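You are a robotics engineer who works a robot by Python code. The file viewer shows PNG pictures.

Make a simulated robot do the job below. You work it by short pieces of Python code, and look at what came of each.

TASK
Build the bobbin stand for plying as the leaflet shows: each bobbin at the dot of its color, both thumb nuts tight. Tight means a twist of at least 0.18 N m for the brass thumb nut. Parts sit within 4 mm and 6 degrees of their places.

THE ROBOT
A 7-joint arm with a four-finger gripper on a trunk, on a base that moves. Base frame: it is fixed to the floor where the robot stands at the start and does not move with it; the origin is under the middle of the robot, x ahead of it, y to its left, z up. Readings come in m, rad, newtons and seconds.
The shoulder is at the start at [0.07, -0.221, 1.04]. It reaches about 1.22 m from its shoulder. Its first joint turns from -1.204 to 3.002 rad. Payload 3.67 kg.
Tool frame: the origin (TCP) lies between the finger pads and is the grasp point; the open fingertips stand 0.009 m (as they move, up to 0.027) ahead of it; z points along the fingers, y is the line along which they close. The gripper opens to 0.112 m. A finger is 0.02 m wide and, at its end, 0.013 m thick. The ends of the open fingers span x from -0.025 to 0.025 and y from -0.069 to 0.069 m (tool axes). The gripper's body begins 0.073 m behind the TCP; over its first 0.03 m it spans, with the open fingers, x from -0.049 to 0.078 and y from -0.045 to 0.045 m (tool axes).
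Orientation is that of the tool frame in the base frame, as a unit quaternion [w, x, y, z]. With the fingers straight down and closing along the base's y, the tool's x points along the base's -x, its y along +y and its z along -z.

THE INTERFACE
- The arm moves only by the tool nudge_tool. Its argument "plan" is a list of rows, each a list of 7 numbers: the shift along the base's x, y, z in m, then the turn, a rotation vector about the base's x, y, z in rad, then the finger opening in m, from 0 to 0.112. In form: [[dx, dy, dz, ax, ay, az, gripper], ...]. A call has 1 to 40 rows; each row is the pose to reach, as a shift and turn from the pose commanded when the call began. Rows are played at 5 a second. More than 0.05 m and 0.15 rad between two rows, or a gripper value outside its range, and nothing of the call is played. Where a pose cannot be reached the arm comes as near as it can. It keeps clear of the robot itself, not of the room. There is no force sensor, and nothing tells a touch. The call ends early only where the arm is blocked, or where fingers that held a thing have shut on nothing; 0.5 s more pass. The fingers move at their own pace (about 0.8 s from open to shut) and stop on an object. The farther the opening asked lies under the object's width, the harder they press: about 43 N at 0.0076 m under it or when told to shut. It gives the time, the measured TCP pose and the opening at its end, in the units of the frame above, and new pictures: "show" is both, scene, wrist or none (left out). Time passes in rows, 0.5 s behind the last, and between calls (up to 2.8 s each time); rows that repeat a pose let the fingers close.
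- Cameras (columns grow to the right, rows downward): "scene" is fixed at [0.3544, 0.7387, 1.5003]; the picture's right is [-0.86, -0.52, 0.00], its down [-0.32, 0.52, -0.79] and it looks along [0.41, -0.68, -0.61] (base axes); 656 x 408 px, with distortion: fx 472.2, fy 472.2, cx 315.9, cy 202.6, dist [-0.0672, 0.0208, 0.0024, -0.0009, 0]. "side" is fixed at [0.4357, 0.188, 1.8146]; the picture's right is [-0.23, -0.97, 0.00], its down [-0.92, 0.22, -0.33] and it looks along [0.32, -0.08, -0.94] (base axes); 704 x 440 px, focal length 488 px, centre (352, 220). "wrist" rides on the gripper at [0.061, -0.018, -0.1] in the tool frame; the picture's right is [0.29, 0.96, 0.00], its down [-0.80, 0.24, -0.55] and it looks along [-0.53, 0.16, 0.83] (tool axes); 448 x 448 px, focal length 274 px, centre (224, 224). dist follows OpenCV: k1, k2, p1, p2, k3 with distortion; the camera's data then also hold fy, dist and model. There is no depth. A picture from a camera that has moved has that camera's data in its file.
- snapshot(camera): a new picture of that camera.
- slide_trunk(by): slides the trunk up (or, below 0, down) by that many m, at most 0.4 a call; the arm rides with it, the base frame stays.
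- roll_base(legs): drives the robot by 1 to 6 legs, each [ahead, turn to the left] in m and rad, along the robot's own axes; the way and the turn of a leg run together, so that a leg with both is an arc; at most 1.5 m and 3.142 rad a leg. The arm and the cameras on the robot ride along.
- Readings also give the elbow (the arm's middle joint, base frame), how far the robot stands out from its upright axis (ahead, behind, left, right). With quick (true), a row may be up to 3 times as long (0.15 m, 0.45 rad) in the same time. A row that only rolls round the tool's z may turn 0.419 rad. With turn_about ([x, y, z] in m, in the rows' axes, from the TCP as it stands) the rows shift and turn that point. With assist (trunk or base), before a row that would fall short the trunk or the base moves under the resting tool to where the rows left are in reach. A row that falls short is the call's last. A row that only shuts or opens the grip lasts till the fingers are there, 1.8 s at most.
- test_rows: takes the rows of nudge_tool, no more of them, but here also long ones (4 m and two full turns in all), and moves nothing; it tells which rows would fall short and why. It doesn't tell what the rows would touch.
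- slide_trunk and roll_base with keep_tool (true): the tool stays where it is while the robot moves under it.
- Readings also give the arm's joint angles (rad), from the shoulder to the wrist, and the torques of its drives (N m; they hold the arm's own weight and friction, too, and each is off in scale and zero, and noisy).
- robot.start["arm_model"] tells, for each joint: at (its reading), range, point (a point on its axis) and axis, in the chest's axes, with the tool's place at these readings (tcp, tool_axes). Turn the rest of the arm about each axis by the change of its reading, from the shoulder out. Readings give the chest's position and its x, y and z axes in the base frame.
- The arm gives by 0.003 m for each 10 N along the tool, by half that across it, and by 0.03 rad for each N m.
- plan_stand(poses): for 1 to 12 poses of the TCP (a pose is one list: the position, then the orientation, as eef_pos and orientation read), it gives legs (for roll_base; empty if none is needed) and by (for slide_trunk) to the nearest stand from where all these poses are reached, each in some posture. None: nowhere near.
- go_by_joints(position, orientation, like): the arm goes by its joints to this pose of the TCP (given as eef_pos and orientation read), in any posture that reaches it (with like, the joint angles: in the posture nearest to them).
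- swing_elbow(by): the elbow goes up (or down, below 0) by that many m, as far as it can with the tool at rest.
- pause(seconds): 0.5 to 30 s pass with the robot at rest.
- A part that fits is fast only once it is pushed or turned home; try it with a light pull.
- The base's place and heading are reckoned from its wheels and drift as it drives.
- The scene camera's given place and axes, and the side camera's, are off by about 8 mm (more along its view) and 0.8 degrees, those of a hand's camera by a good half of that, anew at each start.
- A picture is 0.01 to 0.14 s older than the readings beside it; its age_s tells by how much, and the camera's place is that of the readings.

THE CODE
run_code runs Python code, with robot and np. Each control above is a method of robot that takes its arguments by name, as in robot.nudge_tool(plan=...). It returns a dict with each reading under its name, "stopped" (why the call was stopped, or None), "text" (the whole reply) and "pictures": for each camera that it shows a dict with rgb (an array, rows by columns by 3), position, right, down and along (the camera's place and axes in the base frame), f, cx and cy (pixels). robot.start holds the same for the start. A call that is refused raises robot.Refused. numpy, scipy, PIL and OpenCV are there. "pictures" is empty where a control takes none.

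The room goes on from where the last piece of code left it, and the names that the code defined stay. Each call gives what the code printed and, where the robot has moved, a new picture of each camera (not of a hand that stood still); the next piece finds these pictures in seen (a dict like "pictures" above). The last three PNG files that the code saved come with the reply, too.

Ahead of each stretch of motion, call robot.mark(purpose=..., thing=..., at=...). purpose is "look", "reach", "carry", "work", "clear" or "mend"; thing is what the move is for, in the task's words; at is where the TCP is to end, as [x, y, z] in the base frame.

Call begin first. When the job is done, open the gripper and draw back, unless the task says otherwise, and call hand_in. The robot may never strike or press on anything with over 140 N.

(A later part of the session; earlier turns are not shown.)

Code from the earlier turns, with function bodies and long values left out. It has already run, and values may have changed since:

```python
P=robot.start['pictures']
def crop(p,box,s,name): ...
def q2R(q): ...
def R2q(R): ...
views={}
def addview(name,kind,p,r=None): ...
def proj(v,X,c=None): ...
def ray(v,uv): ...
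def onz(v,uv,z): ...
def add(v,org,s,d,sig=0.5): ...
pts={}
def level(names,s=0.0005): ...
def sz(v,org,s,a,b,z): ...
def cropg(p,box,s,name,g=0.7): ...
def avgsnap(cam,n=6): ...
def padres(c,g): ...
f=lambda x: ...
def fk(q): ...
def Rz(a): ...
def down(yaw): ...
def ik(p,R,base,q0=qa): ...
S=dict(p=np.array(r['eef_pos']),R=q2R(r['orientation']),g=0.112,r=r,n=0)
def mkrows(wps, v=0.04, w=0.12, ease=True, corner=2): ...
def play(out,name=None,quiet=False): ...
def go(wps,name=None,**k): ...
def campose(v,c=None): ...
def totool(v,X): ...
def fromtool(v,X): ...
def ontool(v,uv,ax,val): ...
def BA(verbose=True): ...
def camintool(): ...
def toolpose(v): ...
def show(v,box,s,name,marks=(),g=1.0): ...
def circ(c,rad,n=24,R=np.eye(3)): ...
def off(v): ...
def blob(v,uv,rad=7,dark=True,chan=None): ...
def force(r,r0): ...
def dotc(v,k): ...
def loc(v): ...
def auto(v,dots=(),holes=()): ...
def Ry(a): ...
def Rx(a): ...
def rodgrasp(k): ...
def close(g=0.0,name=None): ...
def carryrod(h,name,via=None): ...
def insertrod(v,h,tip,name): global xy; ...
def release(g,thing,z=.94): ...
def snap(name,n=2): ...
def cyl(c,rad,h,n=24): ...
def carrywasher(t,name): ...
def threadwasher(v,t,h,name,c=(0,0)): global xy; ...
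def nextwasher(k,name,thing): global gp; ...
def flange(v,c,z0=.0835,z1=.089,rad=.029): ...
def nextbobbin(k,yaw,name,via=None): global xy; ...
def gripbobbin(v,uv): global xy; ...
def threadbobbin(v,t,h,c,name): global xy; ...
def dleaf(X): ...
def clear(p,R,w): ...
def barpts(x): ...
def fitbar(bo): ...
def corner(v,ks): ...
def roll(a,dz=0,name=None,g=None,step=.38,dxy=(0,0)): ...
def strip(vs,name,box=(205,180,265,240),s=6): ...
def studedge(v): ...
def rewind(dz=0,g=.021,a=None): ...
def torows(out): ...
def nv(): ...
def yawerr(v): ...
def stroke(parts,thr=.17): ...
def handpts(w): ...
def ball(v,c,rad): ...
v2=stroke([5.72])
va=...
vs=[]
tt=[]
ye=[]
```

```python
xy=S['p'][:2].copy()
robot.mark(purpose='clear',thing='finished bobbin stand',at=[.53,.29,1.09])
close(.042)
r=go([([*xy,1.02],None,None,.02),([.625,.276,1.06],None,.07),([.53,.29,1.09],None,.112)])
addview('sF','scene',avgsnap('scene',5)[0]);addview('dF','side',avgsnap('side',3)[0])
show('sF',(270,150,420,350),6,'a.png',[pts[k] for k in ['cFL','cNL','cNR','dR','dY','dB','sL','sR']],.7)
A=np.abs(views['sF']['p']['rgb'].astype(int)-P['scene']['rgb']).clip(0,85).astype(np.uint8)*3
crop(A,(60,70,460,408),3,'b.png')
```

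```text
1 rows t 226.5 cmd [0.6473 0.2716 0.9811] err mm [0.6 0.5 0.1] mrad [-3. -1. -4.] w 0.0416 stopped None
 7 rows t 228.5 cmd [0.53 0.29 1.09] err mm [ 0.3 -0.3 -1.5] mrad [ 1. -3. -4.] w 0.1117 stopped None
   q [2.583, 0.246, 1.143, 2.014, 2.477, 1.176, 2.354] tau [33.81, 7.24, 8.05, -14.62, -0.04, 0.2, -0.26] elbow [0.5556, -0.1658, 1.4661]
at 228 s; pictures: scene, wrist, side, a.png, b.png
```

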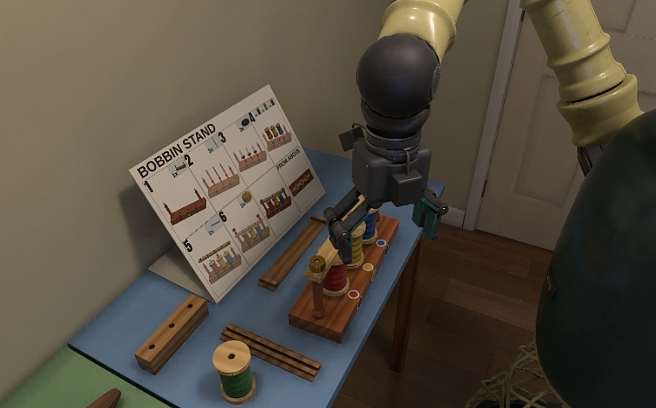

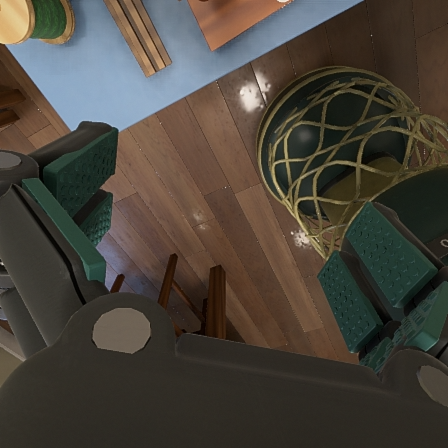

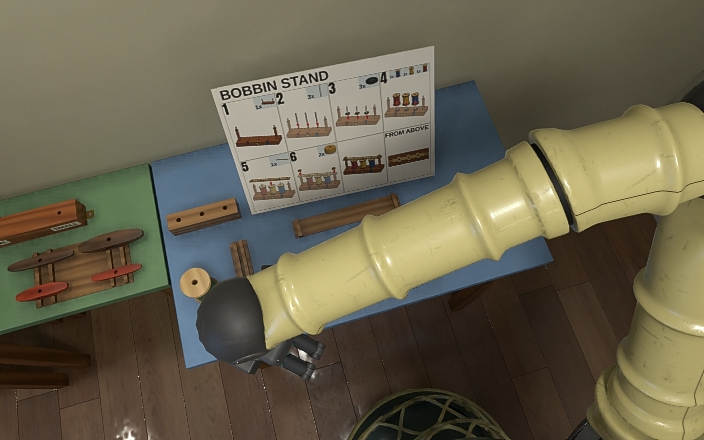

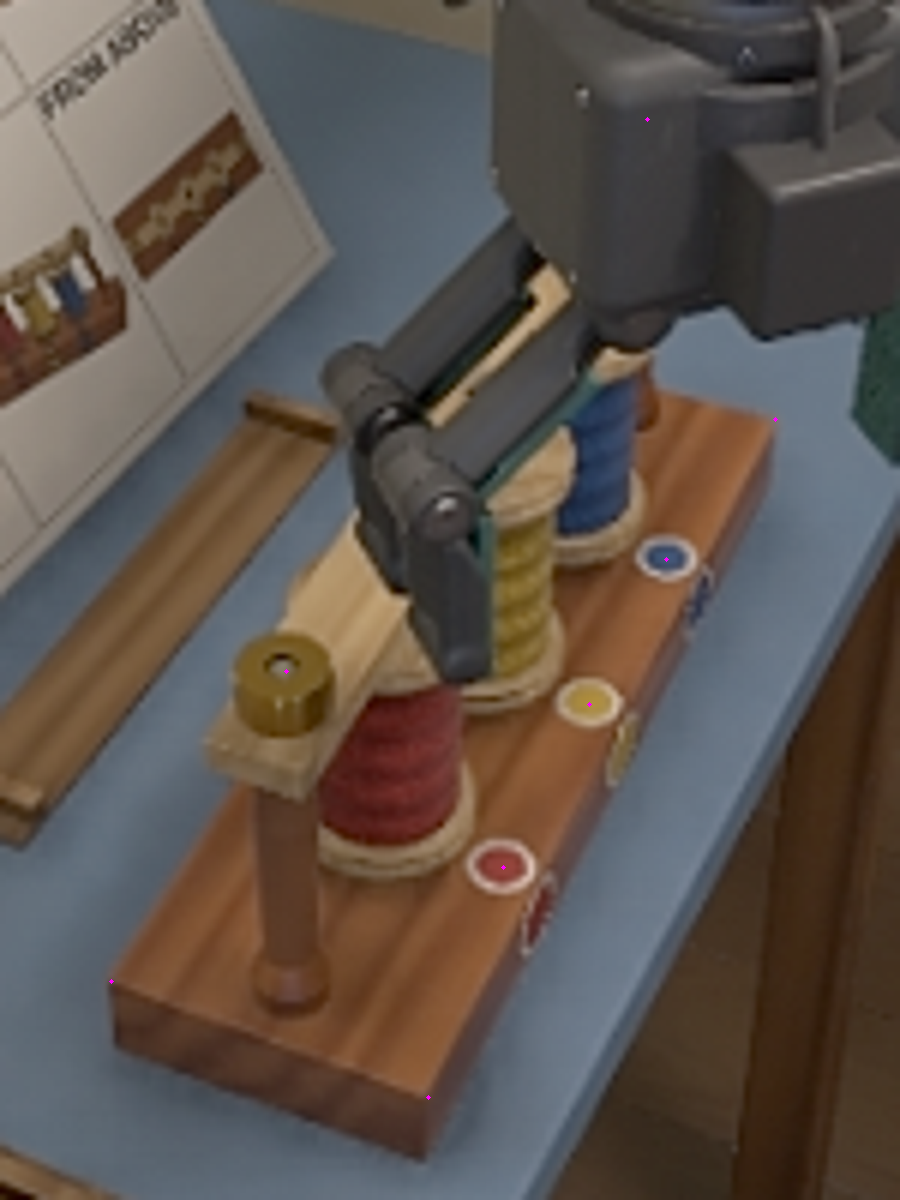

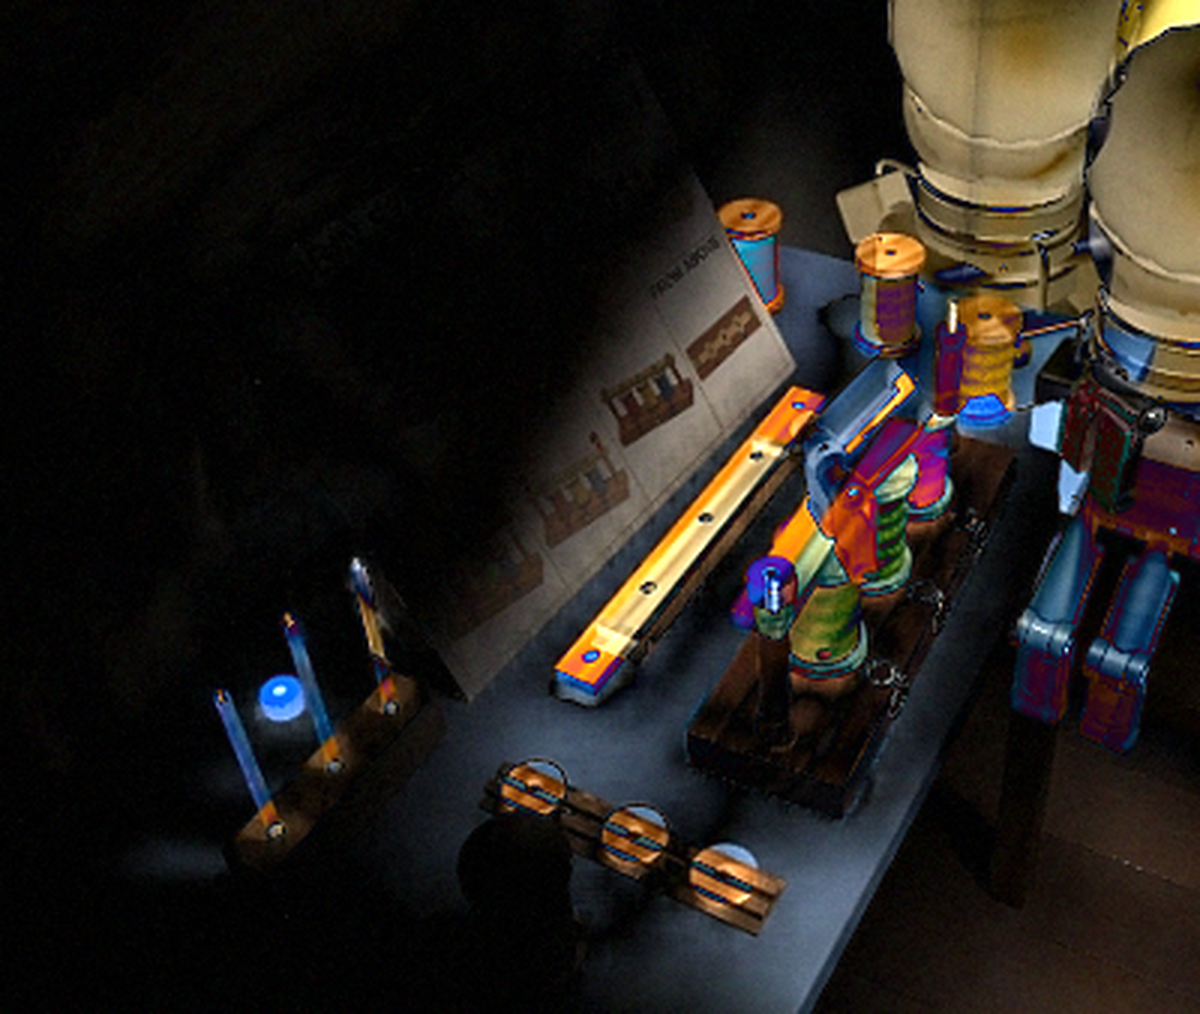

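Request:
hand_in()

```text
Handed in.
```

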